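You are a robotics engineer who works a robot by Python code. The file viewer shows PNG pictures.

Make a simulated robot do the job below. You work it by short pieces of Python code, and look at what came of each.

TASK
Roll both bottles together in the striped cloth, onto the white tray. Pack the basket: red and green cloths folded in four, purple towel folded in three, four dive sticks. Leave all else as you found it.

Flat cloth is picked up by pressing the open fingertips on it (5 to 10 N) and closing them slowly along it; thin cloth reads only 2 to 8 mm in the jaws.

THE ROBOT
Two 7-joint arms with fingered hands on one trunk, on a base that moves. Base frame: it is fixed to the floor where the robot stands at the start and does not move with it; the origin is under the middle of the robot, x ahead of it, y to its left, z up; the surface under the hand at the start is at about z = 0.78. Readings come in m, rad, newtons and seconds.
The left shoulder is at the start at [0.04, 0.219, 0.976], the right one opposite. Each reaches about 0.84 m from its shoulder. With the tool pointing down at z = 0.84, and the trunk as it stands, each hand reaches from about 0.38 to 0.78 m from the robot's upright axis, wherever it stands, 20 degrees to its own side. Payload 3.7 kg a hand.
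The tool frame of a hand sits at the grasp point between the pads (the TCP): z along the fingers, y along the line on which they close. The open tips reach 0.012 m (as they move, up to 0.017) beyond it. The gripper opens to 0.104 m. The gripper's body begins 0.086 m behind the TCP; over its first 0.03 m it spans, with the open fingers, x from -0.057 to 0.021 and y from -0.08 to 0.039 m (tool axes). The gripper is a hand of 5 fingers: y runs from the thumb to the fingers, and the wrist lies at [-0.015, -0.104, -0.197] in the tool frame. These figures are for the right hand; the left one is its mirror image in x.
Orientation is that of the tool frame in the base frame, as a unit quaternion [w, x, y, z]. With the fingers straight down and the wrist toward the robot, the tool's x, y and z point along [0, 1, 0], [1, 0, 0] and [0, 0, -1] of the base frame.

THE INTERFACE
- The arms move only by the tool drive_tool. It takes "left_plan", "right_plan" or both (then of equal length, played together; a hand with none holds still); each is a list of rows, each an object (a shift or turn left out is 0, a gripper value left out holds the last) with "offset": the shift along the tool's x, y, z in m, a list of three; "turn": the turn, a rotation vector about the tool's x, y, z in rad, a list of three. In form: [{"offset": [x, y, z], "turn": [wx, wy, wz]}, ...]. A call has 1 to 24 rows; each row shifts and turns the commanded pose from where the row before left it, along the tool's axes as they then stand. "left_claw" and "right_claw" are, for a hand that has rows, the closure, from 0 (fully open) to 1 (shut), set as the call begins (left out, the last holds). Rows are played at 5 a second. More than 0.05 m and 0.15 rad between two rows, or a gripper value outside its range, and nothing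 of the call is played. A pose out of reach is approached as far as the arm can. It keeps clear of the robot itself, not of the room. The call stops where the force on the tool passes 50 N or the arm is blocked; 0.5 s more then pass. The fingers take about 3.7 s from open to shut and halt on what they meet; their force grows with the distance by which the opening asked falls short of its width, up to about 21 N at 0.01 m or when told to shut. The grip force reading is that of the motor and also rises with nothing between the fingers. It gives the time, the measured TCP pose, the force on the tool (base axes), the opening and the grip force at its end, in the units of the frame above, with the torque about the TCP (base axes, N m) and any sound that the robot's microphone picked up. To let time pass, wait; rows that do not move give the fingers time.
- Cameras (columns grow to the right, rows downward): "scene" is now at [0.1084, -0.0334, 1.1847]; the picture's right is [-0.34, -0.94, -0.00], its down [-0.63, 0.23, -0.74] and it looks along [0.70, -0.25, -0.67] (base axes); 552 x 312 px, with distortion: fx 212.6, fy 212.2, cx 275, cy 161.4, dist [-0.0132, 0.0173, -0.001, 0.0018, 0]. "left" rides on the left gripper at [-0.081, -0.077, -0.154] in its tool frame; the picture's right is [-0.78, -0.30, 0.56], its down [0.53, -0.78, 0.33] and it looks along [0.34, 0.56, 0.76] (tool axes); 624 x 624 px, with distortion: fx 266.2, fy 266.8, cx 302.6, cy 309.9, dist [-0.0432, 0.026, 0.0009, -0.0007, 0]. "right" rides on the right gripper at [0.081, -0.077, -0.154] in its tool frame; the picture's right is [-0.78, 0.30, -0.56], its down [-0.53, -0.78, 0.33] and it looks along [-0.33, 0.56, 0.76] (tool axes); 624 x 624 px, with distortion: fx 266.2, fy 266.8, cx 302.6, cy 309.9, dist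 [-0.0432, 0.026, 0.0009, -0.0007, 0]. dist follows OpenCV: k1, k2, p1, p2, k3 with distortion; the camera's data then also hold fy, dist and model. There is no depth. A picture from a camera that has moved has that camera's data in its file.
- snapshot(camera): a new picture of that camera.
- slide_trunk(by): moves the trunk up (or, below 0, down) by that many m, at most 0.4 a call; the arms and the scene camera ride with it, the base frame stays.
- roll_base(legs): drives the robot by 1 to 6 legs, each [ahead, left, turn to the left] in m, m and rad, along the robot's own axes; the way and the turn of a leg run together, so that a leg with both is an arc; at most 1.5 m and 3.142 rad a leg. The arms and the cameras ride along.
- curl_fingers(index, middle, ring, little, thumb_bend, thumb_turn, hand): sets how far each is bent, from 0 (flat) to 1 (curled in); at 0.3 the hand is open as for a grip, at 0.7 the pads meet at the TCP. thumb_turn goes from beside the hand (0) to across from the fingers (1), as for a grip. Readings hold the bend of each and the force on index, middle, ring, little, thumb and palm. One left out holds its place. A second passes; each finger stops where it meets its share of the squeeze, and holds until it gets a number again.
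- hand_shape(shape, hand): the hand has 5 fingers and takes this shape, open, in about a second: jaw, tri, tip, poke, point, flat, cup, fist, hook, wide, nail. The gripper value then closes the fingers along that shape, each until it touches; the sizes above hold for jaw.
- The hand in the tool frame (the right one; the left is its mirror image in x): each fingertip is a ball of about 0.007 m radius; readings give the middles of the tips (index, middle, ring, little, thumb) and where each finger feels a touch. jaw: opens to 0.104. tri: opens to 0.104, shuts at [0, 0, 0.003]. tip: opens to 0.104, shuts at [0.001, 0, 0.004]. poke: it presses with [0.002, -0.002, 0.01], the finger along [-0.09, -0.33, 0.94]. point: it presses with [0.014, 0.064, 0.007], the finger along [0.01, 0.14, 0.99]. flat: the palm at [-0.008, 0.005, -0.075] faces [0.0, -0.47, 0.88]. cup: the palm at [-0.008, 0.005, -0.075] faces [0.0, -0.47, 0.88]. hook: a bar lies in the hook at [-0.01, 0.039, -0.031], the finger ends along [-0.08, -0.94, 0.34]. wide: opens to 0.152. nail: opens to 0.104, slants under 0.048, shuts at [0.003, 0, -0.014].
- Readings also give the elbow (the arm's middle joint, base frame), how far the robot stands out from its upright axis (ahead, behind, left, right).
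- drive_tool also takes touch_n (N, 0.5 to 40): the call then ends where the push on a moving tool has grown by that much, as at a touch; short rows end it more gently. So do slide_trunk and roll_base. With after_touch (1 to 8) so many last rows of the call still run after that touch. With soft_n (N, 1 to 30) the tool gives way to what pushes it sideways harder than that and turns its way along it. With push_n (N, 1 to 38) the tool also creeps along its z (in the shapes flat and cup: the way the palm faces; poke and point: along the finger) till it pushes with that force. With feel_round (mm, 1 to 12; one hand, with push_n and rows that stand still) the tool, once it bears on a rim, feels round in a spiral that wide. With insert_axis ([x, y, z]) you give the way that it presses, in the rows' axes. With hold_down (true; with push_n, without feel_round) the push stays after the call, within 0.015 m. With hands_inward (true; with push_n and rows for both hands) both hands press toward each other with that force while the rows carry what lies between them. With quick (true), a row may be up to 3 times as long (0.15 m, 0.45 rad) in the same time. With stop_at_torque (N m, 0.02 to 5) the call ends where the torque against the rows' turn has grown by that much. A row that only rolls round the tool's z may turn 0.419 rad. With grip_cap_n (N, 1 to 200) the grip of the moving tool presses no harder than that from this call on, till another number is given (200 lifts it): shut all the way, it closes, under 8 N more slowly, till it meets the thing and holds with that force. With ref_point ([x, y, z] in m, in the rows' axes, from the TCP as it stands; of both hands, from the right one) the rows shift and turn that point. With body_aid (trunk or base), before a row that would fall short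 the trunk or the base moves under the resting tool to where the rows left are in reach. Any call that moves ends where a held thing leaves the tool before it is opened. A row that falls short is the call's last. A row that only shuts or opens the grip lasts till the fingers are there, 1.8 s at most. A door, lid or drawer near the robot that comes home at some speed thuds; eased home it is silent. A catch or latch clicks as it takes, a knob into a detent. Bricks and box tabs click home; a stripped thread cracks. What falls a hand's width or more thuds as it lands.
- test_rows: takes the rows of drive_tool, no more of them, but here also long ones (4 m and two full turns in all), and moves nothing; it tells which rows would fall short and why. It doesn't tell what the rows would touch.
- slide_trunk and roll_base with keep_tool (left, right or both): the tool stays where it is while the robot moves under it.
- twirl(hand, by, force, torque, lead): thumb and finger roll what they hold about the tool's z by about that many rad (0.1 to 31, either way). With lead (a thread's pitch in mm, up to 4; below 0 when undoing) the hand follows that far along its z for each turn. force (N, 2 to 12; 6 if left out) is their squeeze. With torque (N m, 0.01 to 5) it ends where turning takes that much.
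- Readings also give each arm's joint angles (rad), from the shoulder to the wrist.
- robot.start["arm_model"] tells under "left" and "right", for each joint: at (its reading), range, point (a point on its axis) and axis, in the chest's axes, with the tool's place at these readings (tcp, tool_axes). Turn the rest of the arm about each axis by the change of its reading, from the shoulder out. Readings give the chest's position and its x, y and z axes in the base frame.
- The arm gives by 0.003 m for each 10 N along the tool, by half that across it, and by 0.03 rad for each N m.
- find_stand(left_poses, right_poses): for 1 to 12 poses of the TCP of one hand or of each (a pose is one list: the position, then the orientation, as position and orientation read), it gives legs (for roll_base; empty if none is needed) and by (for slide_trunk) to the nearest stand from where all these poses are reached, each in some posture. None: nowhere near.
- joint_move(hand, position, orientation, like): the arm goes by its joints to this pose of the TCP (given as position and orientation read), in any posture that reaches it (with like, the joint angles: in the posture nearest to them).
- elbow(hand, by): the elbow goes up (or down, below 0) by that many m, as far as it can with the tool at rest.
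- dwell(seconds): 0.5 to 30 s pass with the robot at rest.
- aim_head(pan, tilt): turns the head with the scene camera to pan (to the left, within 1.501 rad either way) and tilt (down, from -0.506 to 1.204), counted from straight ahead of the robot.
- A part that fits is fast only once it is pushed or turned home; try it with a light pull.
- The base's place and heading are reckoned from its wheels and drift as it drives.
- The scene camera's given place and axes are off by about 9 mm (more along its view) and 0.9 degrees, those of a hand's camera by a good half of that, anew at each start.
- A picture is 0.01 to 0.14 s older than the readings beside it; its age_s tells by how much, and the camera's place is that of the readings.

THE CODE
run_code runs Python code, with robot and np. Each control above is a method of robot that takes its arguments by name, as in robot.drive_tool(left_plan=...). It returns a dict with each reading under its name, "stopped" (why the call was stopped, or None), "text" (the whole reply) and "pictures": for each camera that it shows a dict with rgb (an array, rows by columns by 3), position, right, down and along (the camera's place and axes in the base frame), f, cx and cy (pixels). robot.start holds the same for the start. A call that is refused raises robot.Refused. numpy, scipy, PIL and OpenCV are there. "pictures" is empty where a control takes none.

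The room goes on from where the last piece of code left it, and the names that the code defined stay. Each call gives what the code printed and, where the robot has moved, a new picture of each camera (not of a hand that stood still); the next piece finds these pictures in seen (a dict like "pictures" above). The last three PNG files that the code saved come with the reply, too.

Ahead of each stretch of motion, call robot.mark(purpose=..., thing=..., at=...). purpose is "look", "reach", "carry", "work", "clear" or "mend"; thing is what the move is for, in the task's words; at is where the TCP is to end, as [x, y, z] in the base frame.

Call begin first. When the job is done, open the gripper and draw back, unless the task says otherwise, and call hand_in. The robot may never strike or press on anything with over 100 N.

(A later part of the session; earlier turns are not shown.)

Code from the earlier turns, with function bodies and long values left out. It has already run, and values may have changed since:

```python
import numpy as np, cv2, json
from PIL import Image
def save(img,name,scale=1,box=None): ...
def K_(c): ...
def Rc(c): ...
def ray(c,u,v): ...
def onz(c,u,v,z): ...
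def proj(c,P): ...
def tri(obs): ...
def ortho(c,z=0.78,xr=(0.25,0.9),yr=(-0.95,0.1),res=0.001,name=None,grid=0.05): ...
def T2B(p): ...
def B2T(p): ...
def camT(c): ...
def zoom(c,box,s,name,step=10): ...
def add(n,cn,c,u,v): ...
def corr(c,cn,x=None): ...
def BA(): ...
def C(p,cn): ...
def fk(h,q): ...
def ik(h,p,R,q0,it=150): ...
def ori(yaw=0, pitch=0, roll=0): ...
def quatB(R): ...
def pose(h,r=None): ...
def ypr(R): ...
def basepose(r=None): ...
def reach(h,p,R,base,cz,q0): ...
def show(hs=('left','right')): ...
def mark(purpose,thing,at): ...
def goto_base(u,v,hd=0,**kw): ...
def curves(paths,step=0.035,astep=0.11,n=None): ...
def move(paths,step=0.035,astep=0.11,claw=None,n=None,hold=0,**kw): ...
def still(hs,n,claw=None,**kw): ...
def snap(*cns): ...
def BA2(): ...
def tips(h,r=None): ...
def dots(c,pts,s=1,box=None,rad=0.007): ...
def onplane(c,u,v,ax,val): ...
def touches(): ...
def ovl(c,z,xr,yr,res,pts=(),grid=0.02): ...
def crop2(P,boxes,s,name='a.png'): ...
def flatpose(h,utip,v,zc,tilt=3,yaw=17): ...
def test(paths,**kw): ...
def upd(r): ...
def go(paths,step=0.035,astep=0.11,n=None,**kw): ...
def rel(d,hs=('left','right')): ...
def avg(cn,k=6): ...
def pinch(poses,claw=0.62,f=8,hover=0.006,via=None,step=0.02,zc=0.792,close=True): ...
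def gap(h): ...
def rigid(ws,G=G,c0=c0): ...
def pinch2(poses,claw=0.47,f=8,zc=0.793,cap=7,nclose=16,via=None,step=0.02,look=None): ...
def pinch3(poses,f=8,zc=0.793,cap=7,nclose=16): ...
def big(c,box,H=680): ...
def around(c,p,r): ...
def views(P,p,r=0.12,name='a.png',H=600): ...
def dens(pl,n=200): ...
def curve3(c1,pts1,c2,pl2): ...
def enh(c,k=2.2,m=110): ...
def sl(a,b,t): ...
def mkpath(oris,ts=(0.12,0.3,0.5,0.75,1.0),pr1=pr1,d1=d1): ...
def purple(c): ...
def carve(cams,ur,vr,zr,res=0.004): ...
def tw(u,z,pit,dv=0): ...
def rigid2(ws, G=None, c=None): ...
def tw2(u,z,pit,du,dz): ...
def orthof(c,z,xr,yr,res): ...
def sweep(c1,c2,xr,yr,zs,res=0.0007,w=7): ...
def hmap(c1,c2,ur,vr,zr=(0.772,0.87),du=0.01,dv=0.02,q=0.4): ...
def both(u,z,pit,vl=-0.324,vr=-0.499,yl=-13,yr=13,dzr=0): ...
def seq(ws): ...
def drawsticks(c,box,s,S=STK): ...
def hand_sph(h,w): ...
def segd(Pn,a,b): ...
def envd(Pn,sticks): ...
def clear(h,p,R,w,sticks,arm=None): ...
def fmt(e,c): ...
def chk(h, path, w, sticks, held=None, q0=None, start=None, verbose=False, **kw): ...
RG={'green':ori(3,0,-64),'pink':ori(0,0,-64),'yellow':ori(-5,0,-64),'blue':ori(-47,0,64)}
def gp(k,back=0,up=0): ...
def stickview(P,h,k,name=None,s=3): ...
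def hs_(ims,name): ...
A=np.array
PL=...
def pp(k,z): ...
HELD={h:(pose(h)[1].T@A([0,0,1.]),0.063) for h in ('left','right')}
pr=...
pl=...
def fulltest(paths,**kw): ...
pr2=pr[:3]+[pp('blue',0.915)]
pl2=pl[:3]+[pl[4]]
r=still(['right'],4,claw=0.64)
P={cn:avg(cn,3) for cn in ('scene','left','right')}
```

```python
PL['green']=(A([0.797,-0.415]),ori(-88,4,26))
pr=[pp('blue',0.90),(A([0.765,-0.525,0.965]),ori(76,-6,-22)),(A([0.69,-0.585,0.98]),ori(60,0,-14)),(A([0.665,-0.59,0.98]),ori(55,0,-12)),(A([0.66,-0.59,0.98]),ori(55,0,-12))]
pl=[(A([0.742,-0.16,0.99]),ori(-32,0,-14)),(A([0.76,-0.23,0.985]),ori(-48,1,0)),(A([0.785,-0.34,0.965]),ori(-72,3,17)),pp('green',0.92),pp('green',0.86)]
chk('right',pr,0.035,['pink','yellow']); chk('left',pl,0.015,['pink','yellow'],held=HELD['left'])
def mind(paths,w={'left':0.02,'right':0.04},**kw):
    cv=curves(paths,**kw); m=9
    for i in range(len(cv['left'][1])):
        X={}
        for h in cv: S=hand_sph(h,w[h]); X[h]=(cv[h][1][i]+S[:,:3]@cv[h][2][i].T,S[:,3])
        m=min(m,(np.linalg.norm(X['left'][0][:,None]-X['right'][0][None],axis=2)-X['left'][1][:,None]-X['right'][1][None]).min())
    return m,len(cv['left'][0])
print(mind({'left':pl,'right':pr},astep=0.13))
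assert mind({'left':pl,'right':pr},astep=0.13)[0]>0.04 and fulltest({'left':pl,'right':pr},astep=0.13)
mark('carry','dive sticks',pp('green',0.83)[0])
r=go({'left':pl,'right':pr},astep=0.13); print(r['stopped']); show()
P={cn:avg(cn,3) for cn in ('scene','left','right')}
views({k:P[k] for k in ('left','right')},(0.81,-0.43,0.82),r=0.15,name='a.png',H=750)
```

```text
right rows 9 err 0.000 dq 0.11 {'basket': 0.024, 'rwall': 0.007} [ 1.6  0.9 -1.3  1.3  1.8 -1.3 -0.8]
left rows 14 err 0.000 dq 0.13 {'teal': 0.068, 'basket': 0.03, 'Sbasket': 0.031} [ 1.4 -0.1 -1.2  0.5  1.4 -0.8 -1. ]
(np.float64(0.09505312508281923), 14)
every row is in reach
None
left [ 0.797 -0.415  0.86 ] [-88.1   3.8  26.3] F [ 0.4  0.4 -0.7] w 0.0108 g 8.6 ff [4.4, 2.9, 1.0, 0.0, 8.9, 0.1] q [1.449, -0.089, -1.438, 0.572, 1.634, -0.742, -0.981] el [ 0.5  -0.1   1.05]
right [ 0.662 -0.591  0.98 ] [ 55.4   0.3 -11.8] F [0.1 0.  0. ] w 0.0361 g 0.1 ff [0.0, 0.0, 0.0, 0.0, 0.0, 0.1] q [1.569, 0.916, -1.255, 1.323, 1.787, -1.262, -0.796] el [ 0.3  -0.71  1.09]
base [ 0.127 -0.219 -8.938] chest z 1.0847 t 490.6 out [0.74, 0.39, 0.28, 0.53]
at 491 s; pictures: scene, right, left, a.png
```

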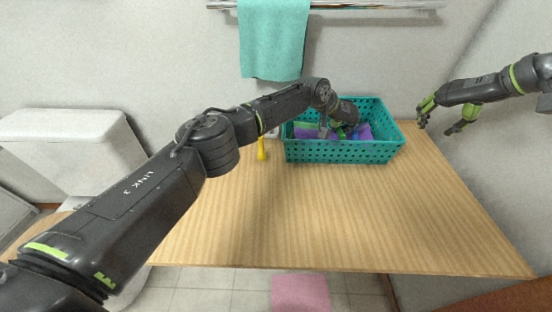

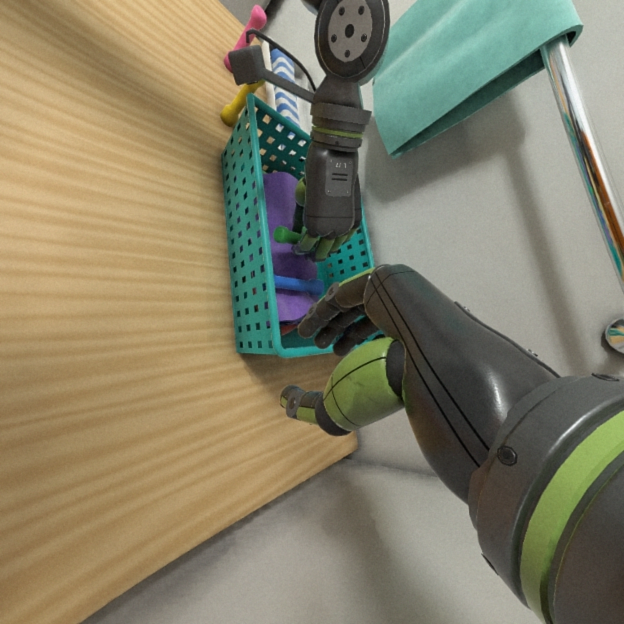

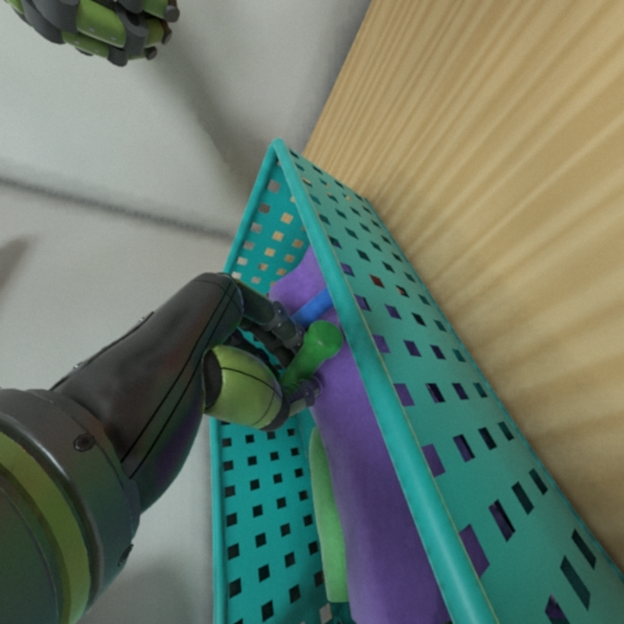

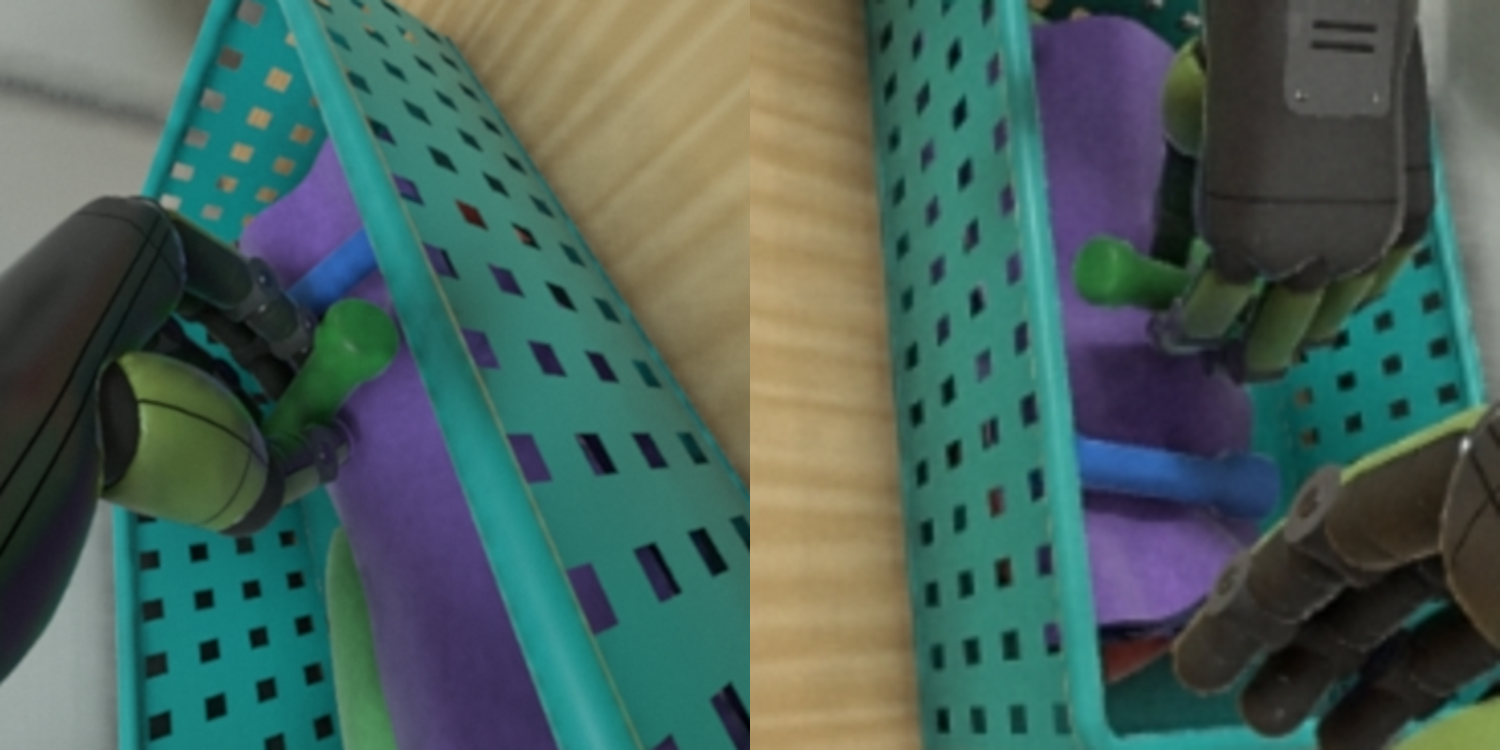

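```python
PL['green']=(A([0.793,-0.415]),PL['green'][1])
r=go({'left':[pp('green',0.826)]},step=0.006,touch_n=3.5); print(r['stopped']); show(['left'])
zz=pose('left')[0][2]
if zz<0.838:
    mark('clear','dive sticks',pp('green',0.95)[0])
    r=still(['left'],4,claw=0.66); print(r['stopped']); show(['left'])
P={cn:avg(cn,3) for cn in ('scene','left','right')}
views({k:P[k] for k in ('left','right')},(0.81,-0.43,0.82),r=0.15,name='a.png',H=750)
```

```text
None
left [ 0.792 -0.415  0.827] [-88.    4.2  25.8] F [0.6 0.5 1.7] w 0.0101 g 9.0 ff [5.3, 3.0, 1.8, 0.1, 9.3, 0.1] q [1.386, -0.087, -1.429, 0.571, 1.614, -0.696, -1.002] el [ 0.5  -0.1   1.03]
base [ 0.127 -0.219 -8.938] chest z 1.0847 t 492.7 out [0.73, 0.39, 0.28, 0.53]
None
left [ 0.792 -0.415  0.826] [-88.    4.2  25.7] F [0.3 0.1 0. ] w 0.0293 g 2.3 ff [0.0, 0.1, 0.1, 0.0, 0.1, 0.0] q [1.386, -0.089, -1.429, 0.571, 1.616, -0.698, -1.004] el [ 0.5  -0.1   1.03]
base [ 0.127 -0.219 -8.938] chest z 1.0847 t 494.6 out [0.74, 0.39, 0.28, 0.53]
at 495 s; pictures: scene, left, a.png
```

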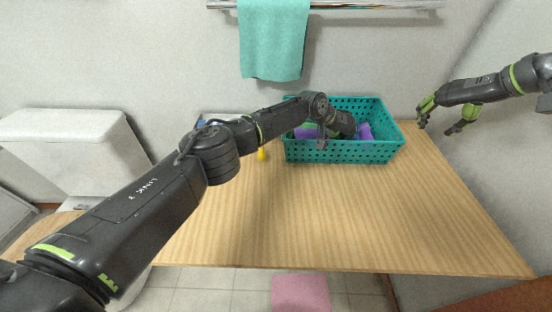

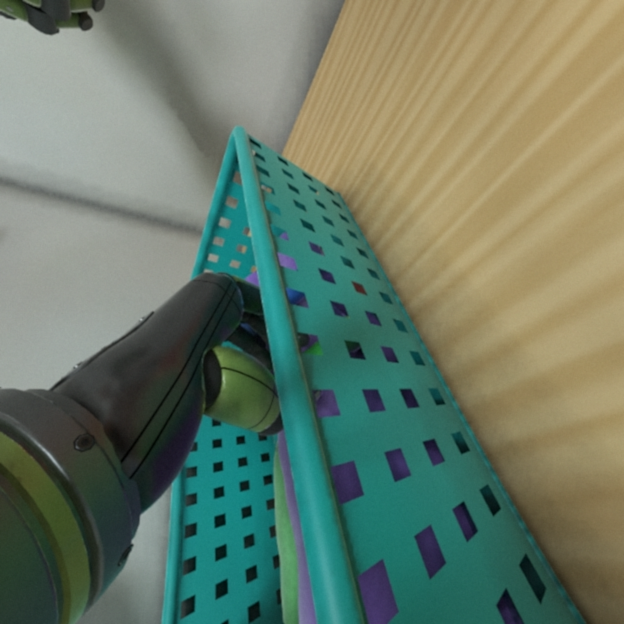

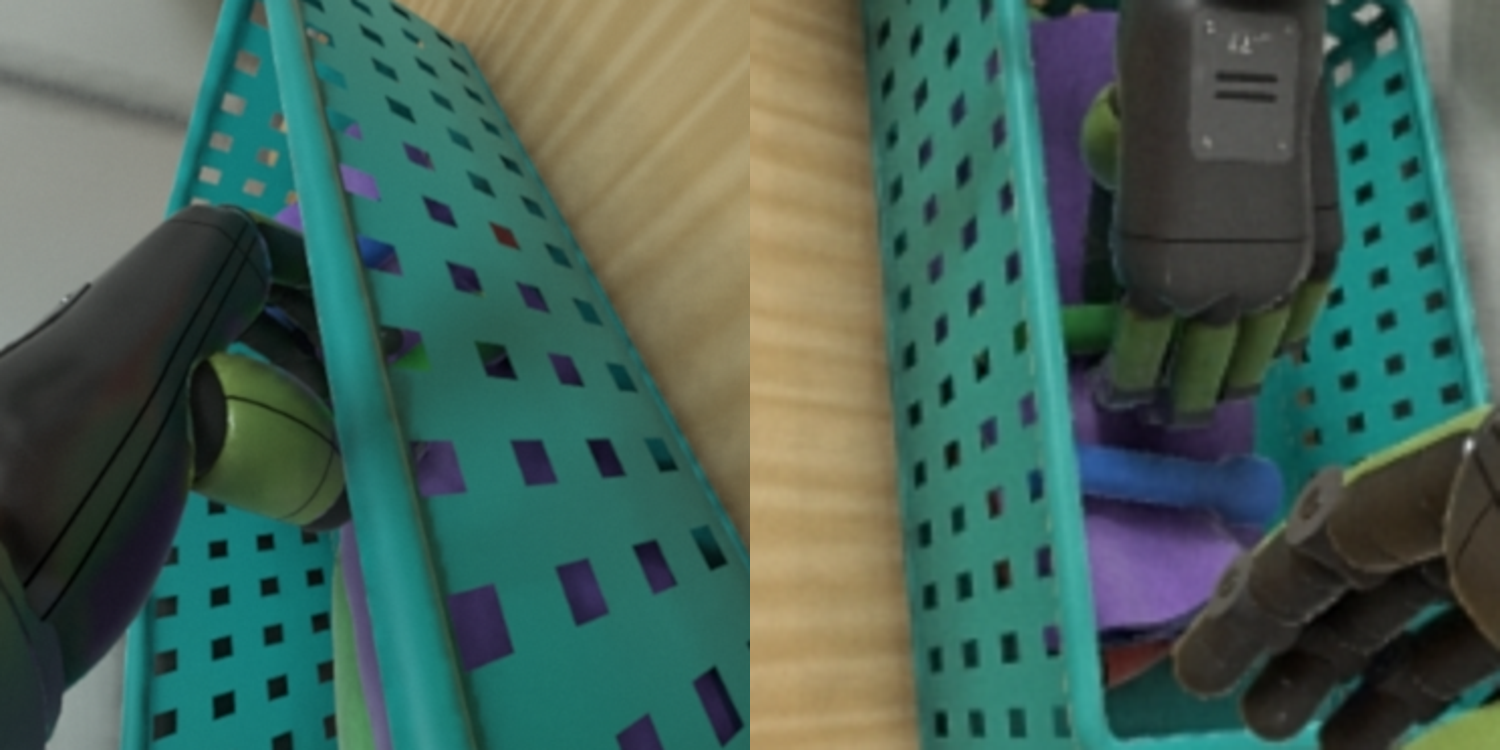

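```python
pl=[pp('green',0.90),(A([0.775,-0.32,0.96]),ori(-64,3,10)),(A([0.752,-0.11,0.975]),ori(-20,0,-38)),(gp('pink',0.028,0.045),RG['pink']),(gp('pink'),RG['pink'])]
chk('left',pl[:4],0.05,['pink','yellow']); chk('left',pl,0.05,['yellow'])
kw=dict(astep=0.135,step=[0.04,0.045,0.045,0.04,0.022])
print(len(curves({'left':pl},**kw)['left'][0])); assert fulltest({'left':pl},**kw)
mark('reach','dive sticks',gp('pink'))
r=go({'left':pl},claw=0.52,**kw); print(r['stopped']); show(['left'])
P={cn:avg(cn,3) for cn in ('scene','left','right')}
hs_([stickview(P,'left','pink',s=3),big(P['right'],around(C(P,'right'),(0.81,-0.43,0.82),0.16),680)],'a.png')
```

```text
left rows 22 err 0.000 dq 0.12 {'basket': 0.013, 'teal': 0.061, 'pink': 0.023} [ 1.   1.1 -1.1  1.4  2.4 -0.6  0.1]
left rows 24 err 0.000 dq 0.12 {'basket': 0.013, 'teal': 0.061, 'tray': 0.02} [ 0.9  1.1 -1.1  1.3  2.5 -0.5 -0.1]
22
every row is in reach
None
left [ 0.754 -0.03   0.838] [ -0.1   0.2 -64.2] F [ 0.6  0.1 -0.1] w 0.0482 g 0.2 ff [0.0, 0.1, 0.0, 0.0, 0.0, 0.0] q [0.846, 1.056, -1.049, 1.328, 2.482, -0.51, -0.068] el [0.37 0.24 0.98]
base [ 0.127 -0.219 -8.938] chest z 1.0816 t 500.4 out [0.65, 0.39, 0.56, 0.53]
at 500 s; pictures: scene, left, a.png
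```

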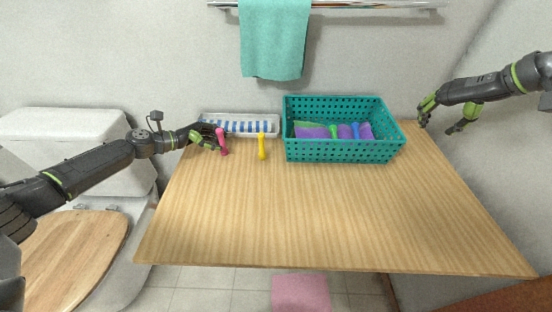

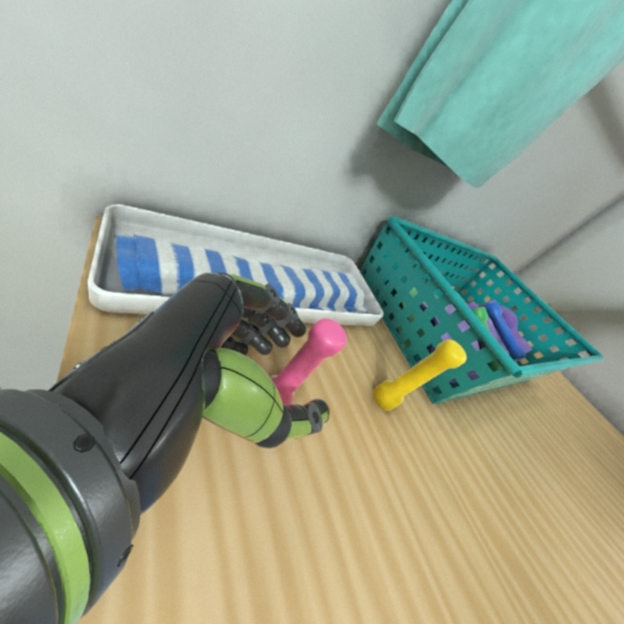

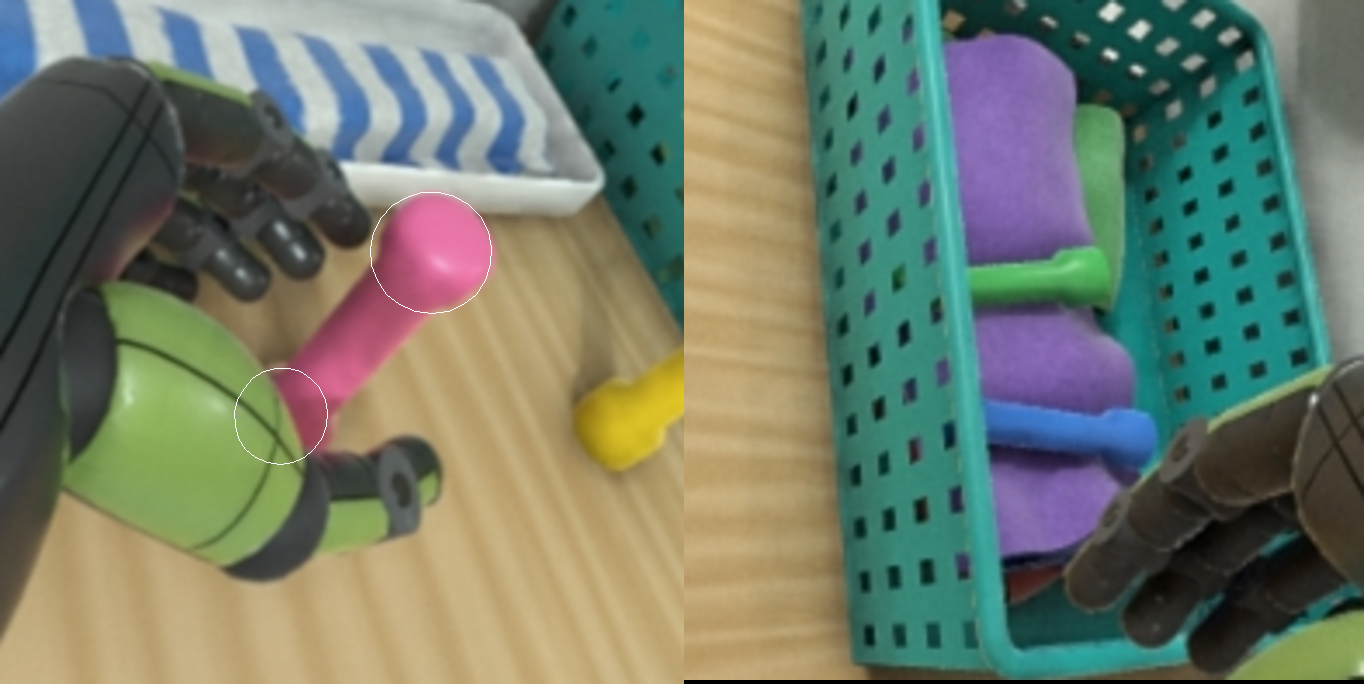

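```python
cr=C(P,'right'); bx=around(cr,(0.81,-0.43,0.82),0.16); sc=(bx[2]-bx[0])/680
for nm,(x,y) in {'green bulb':(1082,277),'green mid':(975,285),'blue bulb':(1128,438),'blue mid':(990,420)}.items():
    print(nm,[onz(cr,bx[0]+(x-684)*sc-0.5,bx[1]+y*sc-0.5,z) for z in (0.82,0.835)])
mark('reach','dive sticks',gp('pink'))
r=still(['left'],7,claw=1.0,grip_cap_n=9); print(r['stopped']); show(['left']); print(r['left_touch'])
zoom(avg('scene',4),(275,90,415,170),10,'a.png')
```

```text
green bulb [array([ 0.856, -0.384,  0.82 ]), array([ 0.839, -0.395,  0.835])]
green mid [array([ 0.782, -0.406,  0.82 ]), array([ 0.769, -0.416,  0.835])]
blue bulb [array([ 0.874, -0.469,  0.82 ]), array([ 0.856, -0.475,  0.835])]
blue mid [array([ 0.782, -0.47 ,  0.82 ]), array([ 0.769, -0.477,  0.835])]
None
left [ 0.754 -0.03   0.838] [ -0.1   0.2 -64.2] F [0.6 0.7 1.2] w 0.0088 g 9.0 ff [4.1, 4.8, 0.8, 0.0, 9.0, 0.0] q [0.848, 1.058, -1.049, 1.328, 2.482, -0.511, -0.066] el [0.37 0.24 0.98]
base [ 0.127 -0.219 -8.938] chest z 1.0816 t 503.9 out [0.65, 0.39, 0.56, 0.53]
[[-0.0047, 0.0072, 0.0022], [0.0102, 0.0053, 0.0056], [0.0231, 0.0036, 0.0079], None, [0.0002, -0.0098, 0.0023]]
at 504 s; pictures: scene, left, a.png
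```

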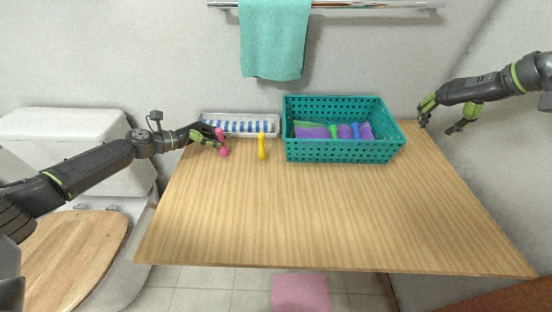

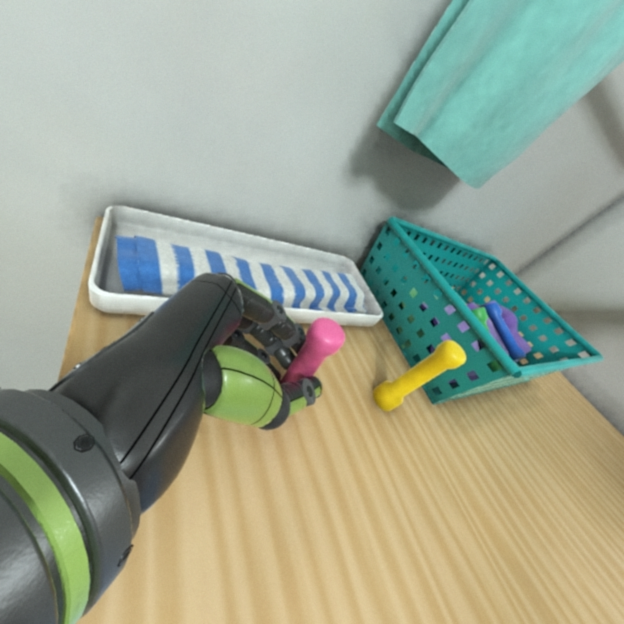

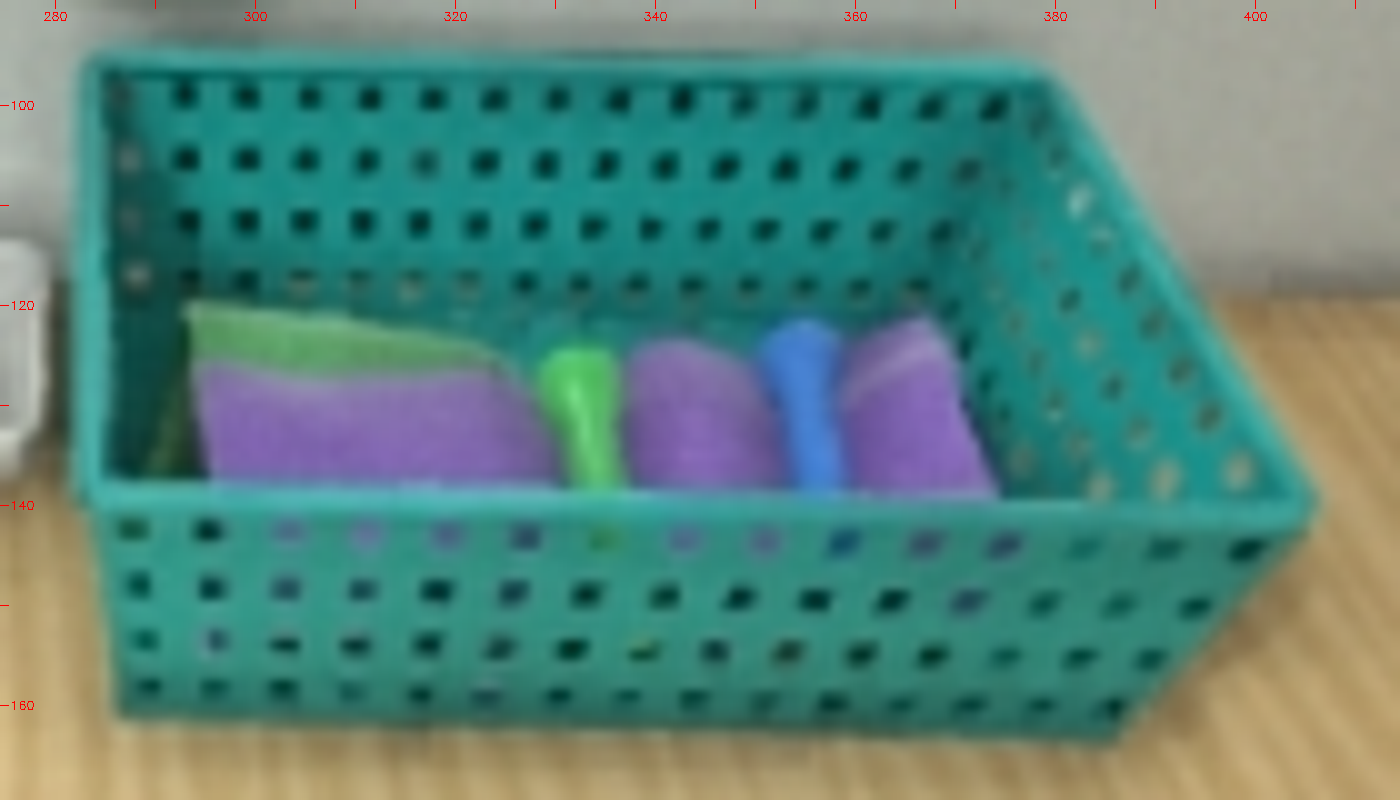

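```python
PL['pink']=(A([0.796,-0.356]),ori(-83,-5,26))
H_=(pose('left')[1].T@A([0,0,1.]),0.063)
pl=[(A([0.750,-0.028,0.90]),RG['pink']),(A([0.745,-0.05,0.97]),ori(-6,0,-52)),(A([0.755,-0.19,0.985]),ori(-36,-2,-16)),(A([0.785,-0.315,0.955]),ori(-70,-4,16)),pp('pink',0.91),pp('pink',0.856)]
chk('left',pl+[pp('pink',0.826)],0.02,['yellow'],held=H_)
kw=dict(astep=0.135,step=[0.035,0.04,0.045,0.045,0.04,0.03])
print(len(curves({'left':pl},**kw)['left'][0])); assert fulltest({'left':pl+[pp('pink',0.826)]})
mark('carry','dive sticks',pp('pink',0.828)[0])
r=go({'left':pl},**kw); print(r['stopped']); show(['left'])
if not r['stopped'] and r['left_width']>0.006:
    r=go({'left':[pp('pink',0.827)]},step=0.006,touch_n=3.2); print(r['stopped']); show(['left'])
P={cn:avg(cn,3) for cn in ('scene','left','right')}
views({k:P[k] for k in ('left','right')},(0.81,-0.39,0.82),r=0.15,name='a.png',H=750)
```

```text
left rows 24 err 0.000 dq 0.14 {'table': 0.023, 'tray': 0.032, 'teal': 0.062, 'basket': 0.016, 'Sbasket': 0.026} [ 1.5  0.  -1.6  0.7  1.5 -0.8 -0.7]
21
every row is in reach
None
left [ 0.797 -0.356  0.855] [-82.6  -5.2  26. ] F [ 0.6  0.1 -0.6] w 0.0097 g 9.2 ff [3.2, 4.8, 1.1, 0.0, 9.1, 0.1] q [1.499, 0.04, -1.543, 0.778, 1.473, -0.843, -0.707] el [ 0.51 -0.06  1.06]
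base [ 0.127 -0.219 -8.938] chest z 1.082 t 509.2 out [0.73, 0.39, 0.28, 0.53]
None
left [ 0.796 -0.356  0.829] [-83.   -4.8  26. ] F [0.7 0.6 1.4] w 0.0099 g 9.1 ff [5.1, 4.5, 1.2, 0.0, 9.7, 0.0] q [1.45, 0.038, -1.539, 0.766, 1.457, -0.801, -0.731] el [ 0.51 -0.06  1.04]
base [ 0.127 -0.219 -8.938] chest z 1.082 t 510.9 out [0.73, 0.39, 0.28, 0.53]
at 511 s; pictures: scene, left, a.png
```

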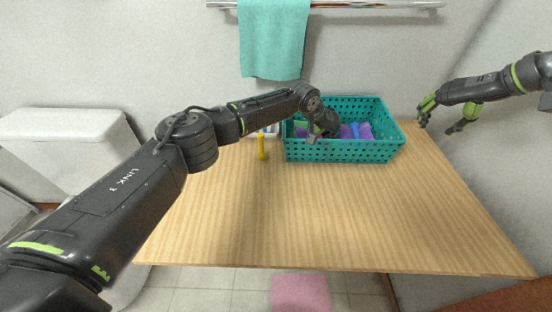

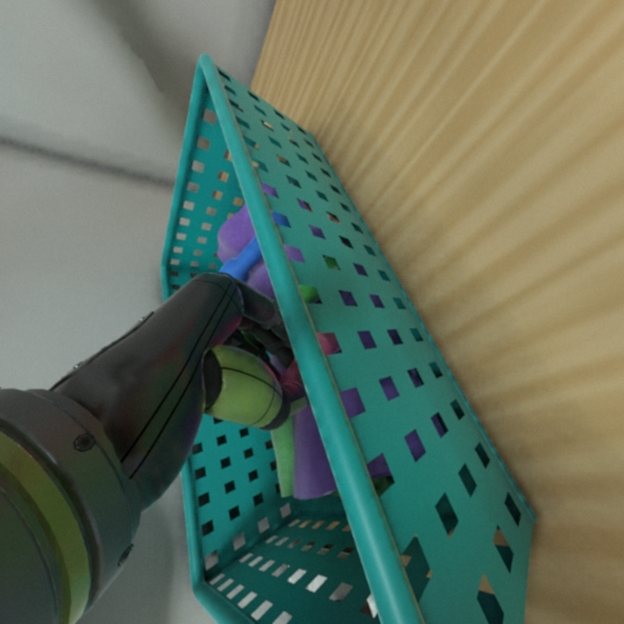

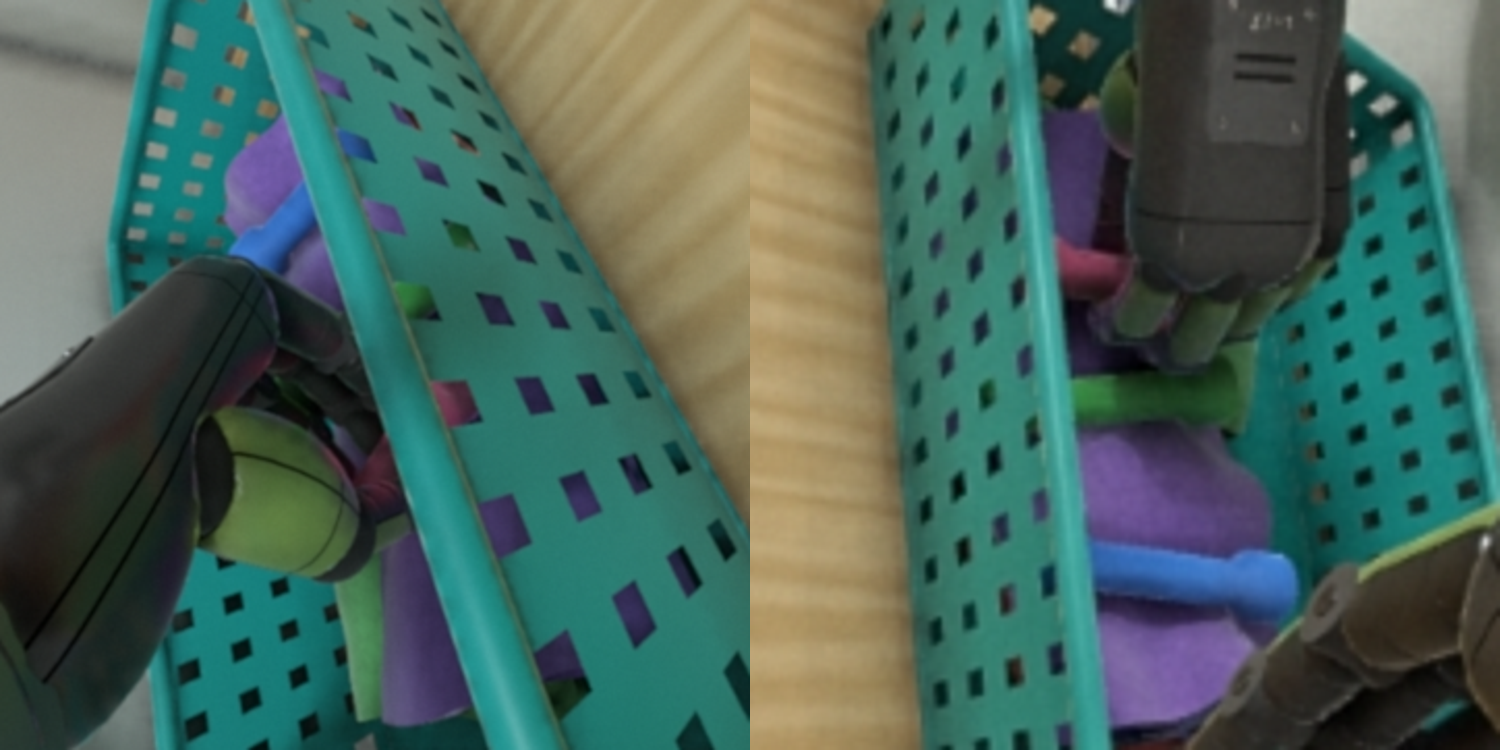

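```python
mark('clear','dive sticks',pp('pink',0.90)[0])
r=still(['left'],4,claw=0.67); print(r['stopped']); show(['left'])
RG['yellow']=ori(-8,0,-64)
pl=[pp('pink',0.90),(A([0.778,-0.29,0.958]),ori(-58,-3,4)),(A([0.748,-0.18,0.962]),ori(-24,0,-40)),(gp('yellow',0.026,0.045),RG['yellow']),(gp('yellow'),RG['yellow'])]
chk('left',pl[:4],0.05,['yellow']); chk('left',pl,0.05,[])
kw=dict(astep=0.135,step=[0.04,0.045,0.045,0.04,0.022])
print(len(curves({'left':pl},**kw)['left'][0])); assert fulltest({'left':pl},**kw)
mark('reach','dive sticks',gp('yellow'))
r=go({'left':pl},claw=0.53,**kw); print(r['stopped']); show(['left'])
P={cn:avg(cn,3) for cn in ('scene','left','right')}
hs_([stickview(P,'left','yellow',s=3),big(P['right'],around(C(P,'right'),(0.81,-0.43,0.82),0.16),680)],'a.png')
zoom(P['scene'],(275,90,415,170),10,'b.png')
```

```text
None
left [ 0.796 -0.356  0.828] [-83.1  -4.9  25.9] F [0.1 0.1 0.5] w 0.0312 g 1.1 ff [0.0, 0.2, 0.0, 0.0, 0.1, 0.0] q [1.449, 0.038, -1.539, 0.766, 1.459, -0.803, -0.731] el [ 0.51 -0.06  1.04]
base [ 0.127 -0.219 -8.938] chest z 1.082 t 512.8 out [0.73, 0.39, 0.28, 0.53]
left rows 21 err 0.000 dq 0.08 {'basket': 0.017, 'teal': 0.051, 'yellow': 0.023} [ 1.   0.9 -1.1  1.4  2.1 -0.5  0.3]
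left rows 23 err 0.000 dq 0.07 {'basket': 0.017, 'teal': 0.051, 'tray': 0.028, 'table': 0.023} [ 0.9  0.8 -1.1  1.4  2.1 -0.5  0.2]
21
every row is in reach
None
left [ 0.74  -0.161  0.838] [ -8.2  -0.1 -63.8] F [ 0.2  0.1 -0.1] w 0.0486 g 0.1 ff [0.1, 0.1, 0.1, 0.0, 0.0, 0.0] q [0.911, 0.848, -1.086, 1.396, 2.122, -0.461, 0.232] el [0.41 0.19 0.95]
base [ 0.127 -0.219 -8.938] chest z 1.0816 t 518.2 out [0.67, 0.39, 0.52, 0.53]
at 518 s; pictures: scene, left, a.png, b.png
```

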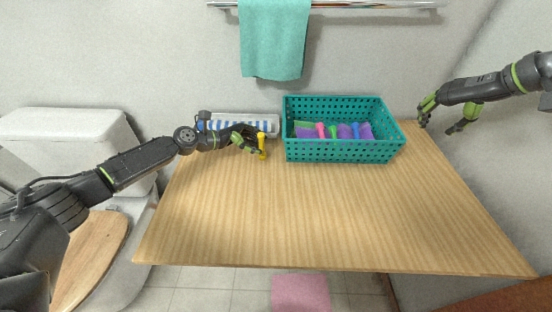

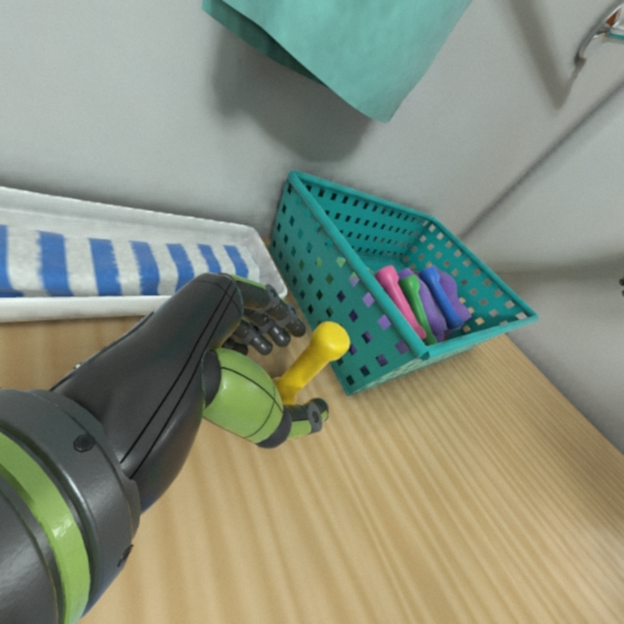

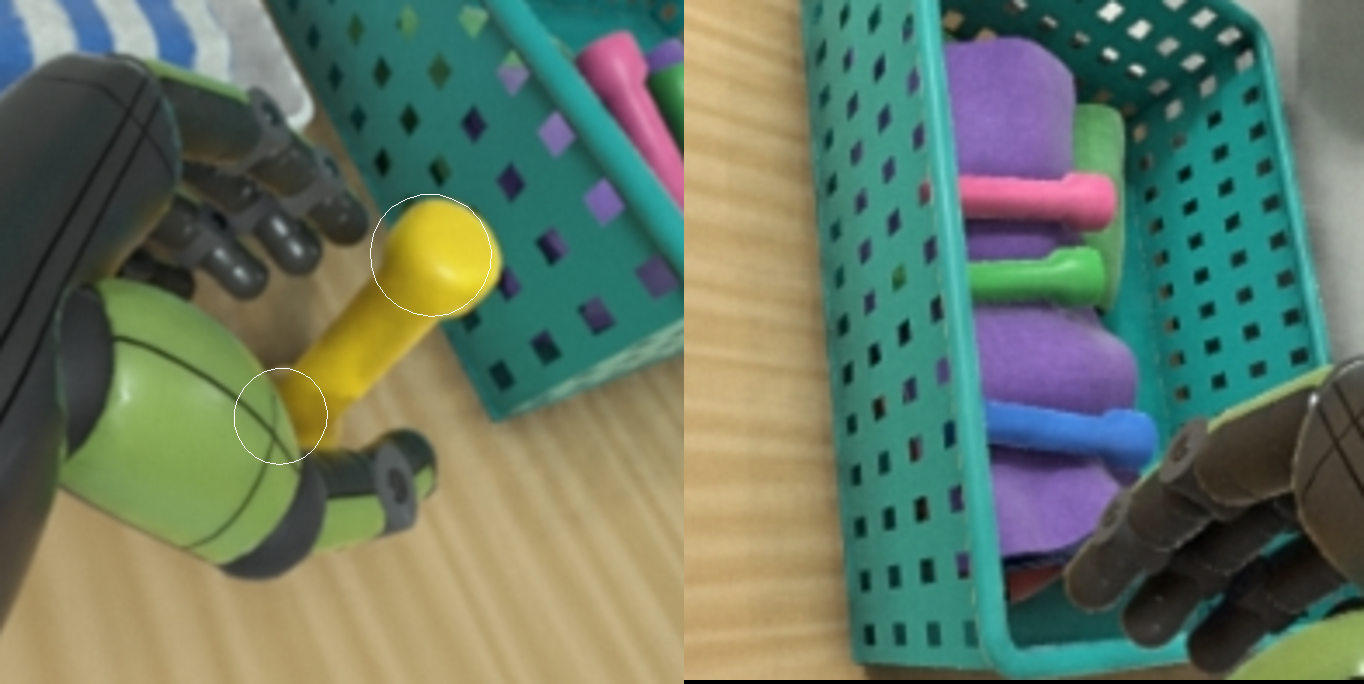

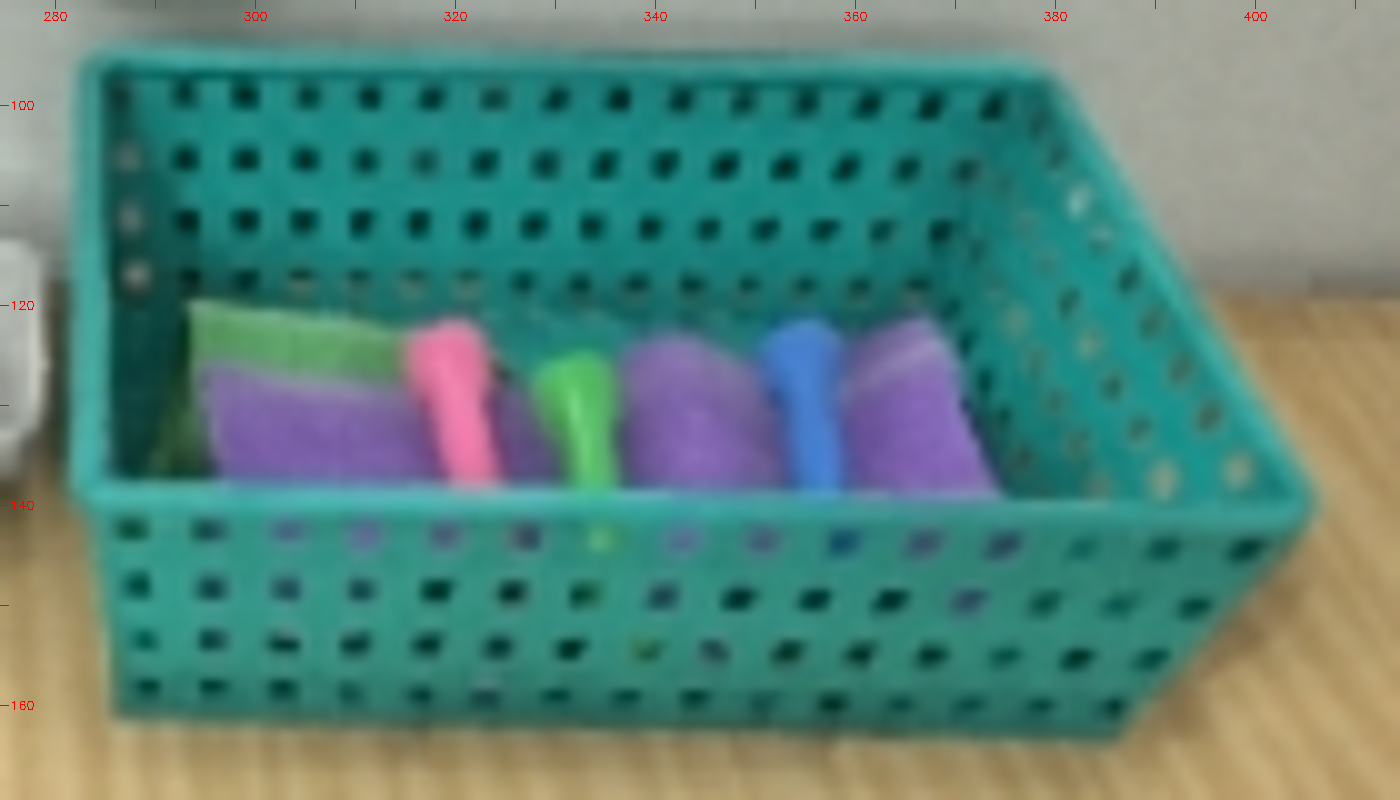

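```python
show()
P={cn:avg(cn,3) for cn in ('scene','left','right')}
cl,cr,cs=C(P,'left'),C(P,'right'),C(P,'scene')
bx=around(cr,(0.81,-0.43,0.82),0.16); sc=(bx[2]-bx[0])/680
rp=lambda x,y:(cr,bx[0]+(x-684)*sc-0.5,bx[1]+y*sc-0.5)
pb=tri([rp(1088,202),(cs,319.5,125),(cl,388,277)]); print('pink bulb',pb)
print('green bulb',tri([rp(1080,277),(cs,332,128)]),'blue bulb',tri([rp(1128,438),(cs,354.5,125),(cl,431,276)]))
print('pink mid',onz(*rp(965,197),0.822))
pk0=pb[0]; pk1=A([0.762,-0.366,0.818])
def pinkclear(p,R,w):
    S=hand_sph('left',w); Pn=A(p)+S[:,:3]@R.T
    return min((segd(Pn,pk0,pk1)-0.009-S[:,3]).min(),(np.linalg.norm(Pn-pk0,axis=1)-0.0145-S[:,3]).min())
res=[]
for u in (0.795,0.802):
  for v in (-0.305,-0.311,-0.317):
    for yaw in (-65,-72,-80):
      for pit in (-6,-11,-16):
        R=ori(yaw,pit,26); p=(u,v,0.832)
        e=reach('left',p,R,basepose(),1.082,A([1.45,0.04,-1.54,0.77,1.46,-0.8,-0.73]))[1]
        res.append((round(min(clear('left',p,R,0.03,[])[1],pinkclear(p,R,0.03)),4),u,v,yaw,pit,round(e,3),clear('left',p,R,0.03,[])[1],round(pinkclear(p,R,0.03),3)))
for x in sorted(res,reverse=True)[:12]: print([float(y) for y in x])
```

```text
left [ 0.74  -0.161  0.838] [ -8.2  -0.1 -63.8] F [ 0.2  0.1 -0.1] w 0.0486 g 0.1 ff [0.1, 0.1, 0.1, 0.0, 0.0, 0.0] q [0.911, 0.848, -1.086, 1.396, 2.122, -0.461, 0.232] el [0.41 0.19 0.95]
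right [ 0.661 -0.591  0.979] [ 55.3   0.3 -11.8] F [-0.2 -0.4 -0.4] w 0.0361 g 0.0 ff [0.0, 0.0, 0.0, 0.0, 0.1, 0.0] q [1.583, 0.916, -1.269, 1.316, 1.798, -1.262, -0.801] el [ 0.3  -0.71  1.09]
base [ 0.127 -0.219 -8.938] chest z 1.0816 t 518.2 out [0.67, 0.39, 0.52, 0.53]
pink bulb (array([ 0.839, -0.355,  0.841]), [0.003590236391997342, 0.002895378085859689, 0.004593729397447219])
green bulb (array([ 0.836, -0.396,  0.835]), [0.0008317834469973222, 0.000831783446997321]) blue bulb (array([ 0.844, -0.476,  0.842]), [0.0033038289759139057, 0.0035623208994754046, 0.0033952598100041647])
pink mid [ 0.78  -0.364  0.822]
[0.0014, 0.795, -0.305, -72.0, -6.0, 0.0, 0.006, 0.001]
[0.0007, 0.795, -0.311, -80.0, -6.0, 0.0, 0.006, 0.001]
[0.0005, 0.795, -0.305, -80.0, -11.0, 0.0, 0.007, 0.001]
[0.0, 0.802, -0.305, -80.0, -6.0, 0.0, 0.0, 0.002]
[0.0, 0.795, -0.305, -80.0, -6.0, 0.0, 0.0, 0.004]
[-0.0002, 0.795, -0.305, -65.0, -6.0, 0.0, 0.006, -0.0]
[-0.0007, 0.802, -0.305, -72.0, -6.0, 0.0, 0.006, -0.001]
[-0.0014, 0.802, -0.311, -80.0, -6.0, 0.0, 0.006, -0.001]
[-0.0015, 0.802, -0.305, -80.0, -11.0, 0.0, 0.007, -0.002]
[-0.0015, 0.795, -0.311, -72.0, -6.0, 0.0, 0.01, -0.001]
[-0.0018, 0.795, -0.305, -72.0, -11.0, 0.0, 0.012, -0.002]
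[-0.0023, 0.802, -0.305, -65.0, -6.0, 0.0, 0.012, -0.002]
at 518 s; pictures: none, as the robot has not moved
```

```python
mark('reach','dive sticks',gp('yellow'))
r=still(['left'],7,claw=1.0,grip_cap_n=9); print(r['stopped']); show(['left']); print(r['left_touch'])
assert r['left_width']>0.006 and r['left_finger forces'][4]>5
PL['yellow']=(A([0.794,-0.308]),ori(-77,-8,26))
H_=(pose('left')[1].T@A([0,0,1.]),0.063)
pl=[(A([0.737,-0.158,0.90]),RG['yellow']),(A([0.738,-0.17,0.965]),ori(-14,0,-50)),(A([0.755,-0.235,0.978]),ori(-38,-3,-18)),(A([0.784,-0.293,0.95]),ori(-66,-7,15)),pp('yellow',0.91),pp('yellow',0.868)]
chk('left',pl+[pp('yellow',0.832)],0.02,[],held=H_)
kw=dict(astep=0.135,step=[0.035,0.04,0.045,0.045,0.04,0.03])
print(len(curves({'left':pl},**kw)['left'][0])); assert fulltest({'left':pl+[pp('yellow',0.832)]})
mark('carry','dive sticks',pp('yellow',0.833)[0])
r=go({'left':pl},**kw); print(r['stopped']); show(['left'])
if not r['stopped'] and r['left_width']>0.006:
    r=go({'left':[pp('yellow',0.832)]},step=0.006,touch_n=2.6); print(r['stopped']); show(['left'])
P={cn:avg(cn,3) for cn in ('scene','left','right')}
views({k:P[k] for k in ('left','right')},(0.81,-0.34,0.83),r=0.13,name='a.png',H=750)
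```

```text
None
left [ 0.74  -0.161  0.839] [ -8.3   0.1 -63.9] F [0.2 0.1 0.1] w 0.0059 g 9.0 ff [6.6, 2.7, 0.1, 0.0, 9.5, 0.0] q [0.911, 0.848, -1.086, 1.396, 2.122, -0.461, 0.232] el [0.41 0.19 0.95]
base [ 0.127 -0.219 -8.938] chest z 1.0816 t 522.0 out [0.65, 0.39, 0.52, 0.53]
[[-0.0047, 0.0026, 0.0028], [0.0111, 0.0024, 0.0054], None, None, [0.0006, -0.016, 0.0035]]
Traceback (most recent call last):
  File "code175", line 4, in <module>
    assert r['left_width']>0.006 and r['left_finger forces'][4]>5
           ^^^^^^^^^^^^^^^^^^^^^^^^^^^^^^^^^^^^^^^^^^^^^^^^^^^^^^
AssertionError
at 522 s; pictures: scene, left
```

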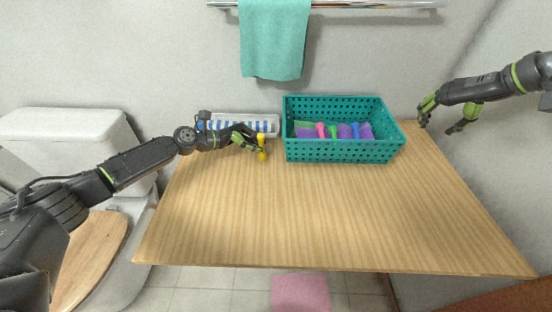

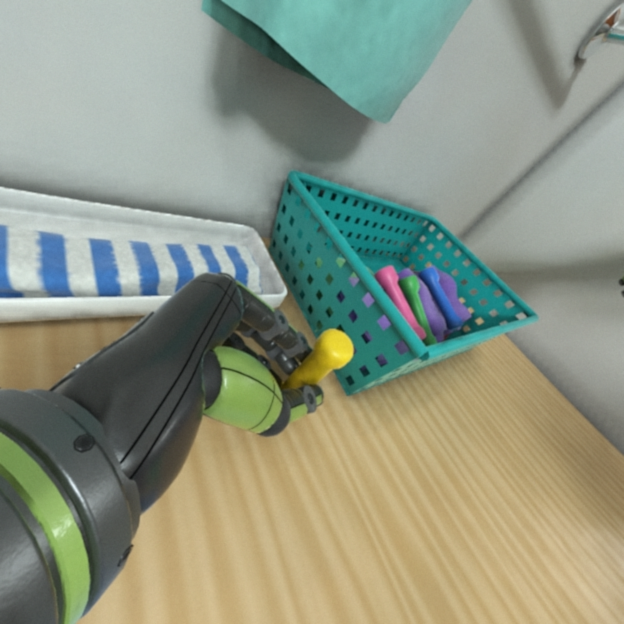

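```python
PL['yellow']=(A([0.794,-0.310]),ori(-77,-8,26))
H_=(pose('left')[1].T@A([0,0,1.]),0.063)
pl=[(A([0.737,-0.158,0.90]),RG['yellow']),(A([0.738,-0.17,0.965]),ori(-14,0,-50)),(A([0.755,-0.235,0.978]),ori(-38,-3,-18)),(A([0.784,-0.295,0.95]),ori(-66,-7,15)),pp('yellow',0.91),pp('yellow',0.868)]
chk('left',pl+[pp('yellow',0.832)],0.026,[],held=H_)
kw=dict(astep=0.135,step=[0.035,0.04,0.045,0.045,0.04,0.03])
print(len(curves({'left':pl},**kw)['left'][0])); assert fulltest({'left':pl+[pp('yellow',0.832)]})
mark('carry','dive sticks',pp('yellow',0.833)[0])
r=go({'left':pl},**kw); print(r['stopped']); show(['left']); print(r['left_touch'])
if not r['stopped'] and r['left_finger forces'][4]>5:
    r=go({'left':[pp('yellow',0.832)]},step=0.006,touch_n=2.6); print(r['stopped']); show(['left'])
P={cn:avg(cn,3) for cn in ('scene','left','right')}
views({k:P[k] for k in ('left','right')},(0.81,-0.34,0.83),r=0.13,name='a.png',H=750)
```

```text
left rows 23 err 0.000 dq 0.11 {'table': 0.023, 'tray': 0.038, 'basket': 0.01, 'teal': 0.058, 'Sbasket': 0.025} [ 1.5  0.2 -1.6  0.9  1.4 -0.8 -0.5]
20
every row is in reach
None
left [ 0.794 -0.31   0.868] [-76.9  -7.9  26. ] F [ 0.4  0.6 -0.5] w 0.0062 g 9.4 ff [6.4, 3.1, 0.1, 0.1, 10.1, 0.0] q [1.555, 0.168, -1.6, 0.967, 1.4, -0.901, -0.504] el [ 0.52 -0.02  1.08]
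base [ 0.127 -0.219 -8.938] chest z 1.0818 t 527.2 out [0.72, 0.39, 0.32, 0.53]
[[-0.0052, 0.0013, 0.003], [0.0112, 0.0014, 0.0042], None, None, [0.0005, -0.0155, 0.0035]]
None
left [ 0.795 -0.31   0.833] [-76.9  -7.9  26.1] F [0.7 0.1 0.4] w 0.0051 g 9.5 ff [6.5, 3.3, 1.1, 0.0, 11.0, 0.0] q [1.517, 0.159, -1.653, 0.949, 1.398, -0.829, -0.499] el [ 0.52 -0.02  1.06]
base [ 0.127 -0.219 -8.938] chest z 1.0798 t 529.3 out [0.72, 0.39, 0.32, 0.53]
at 529 s; pictures: scene, left, a.png
```

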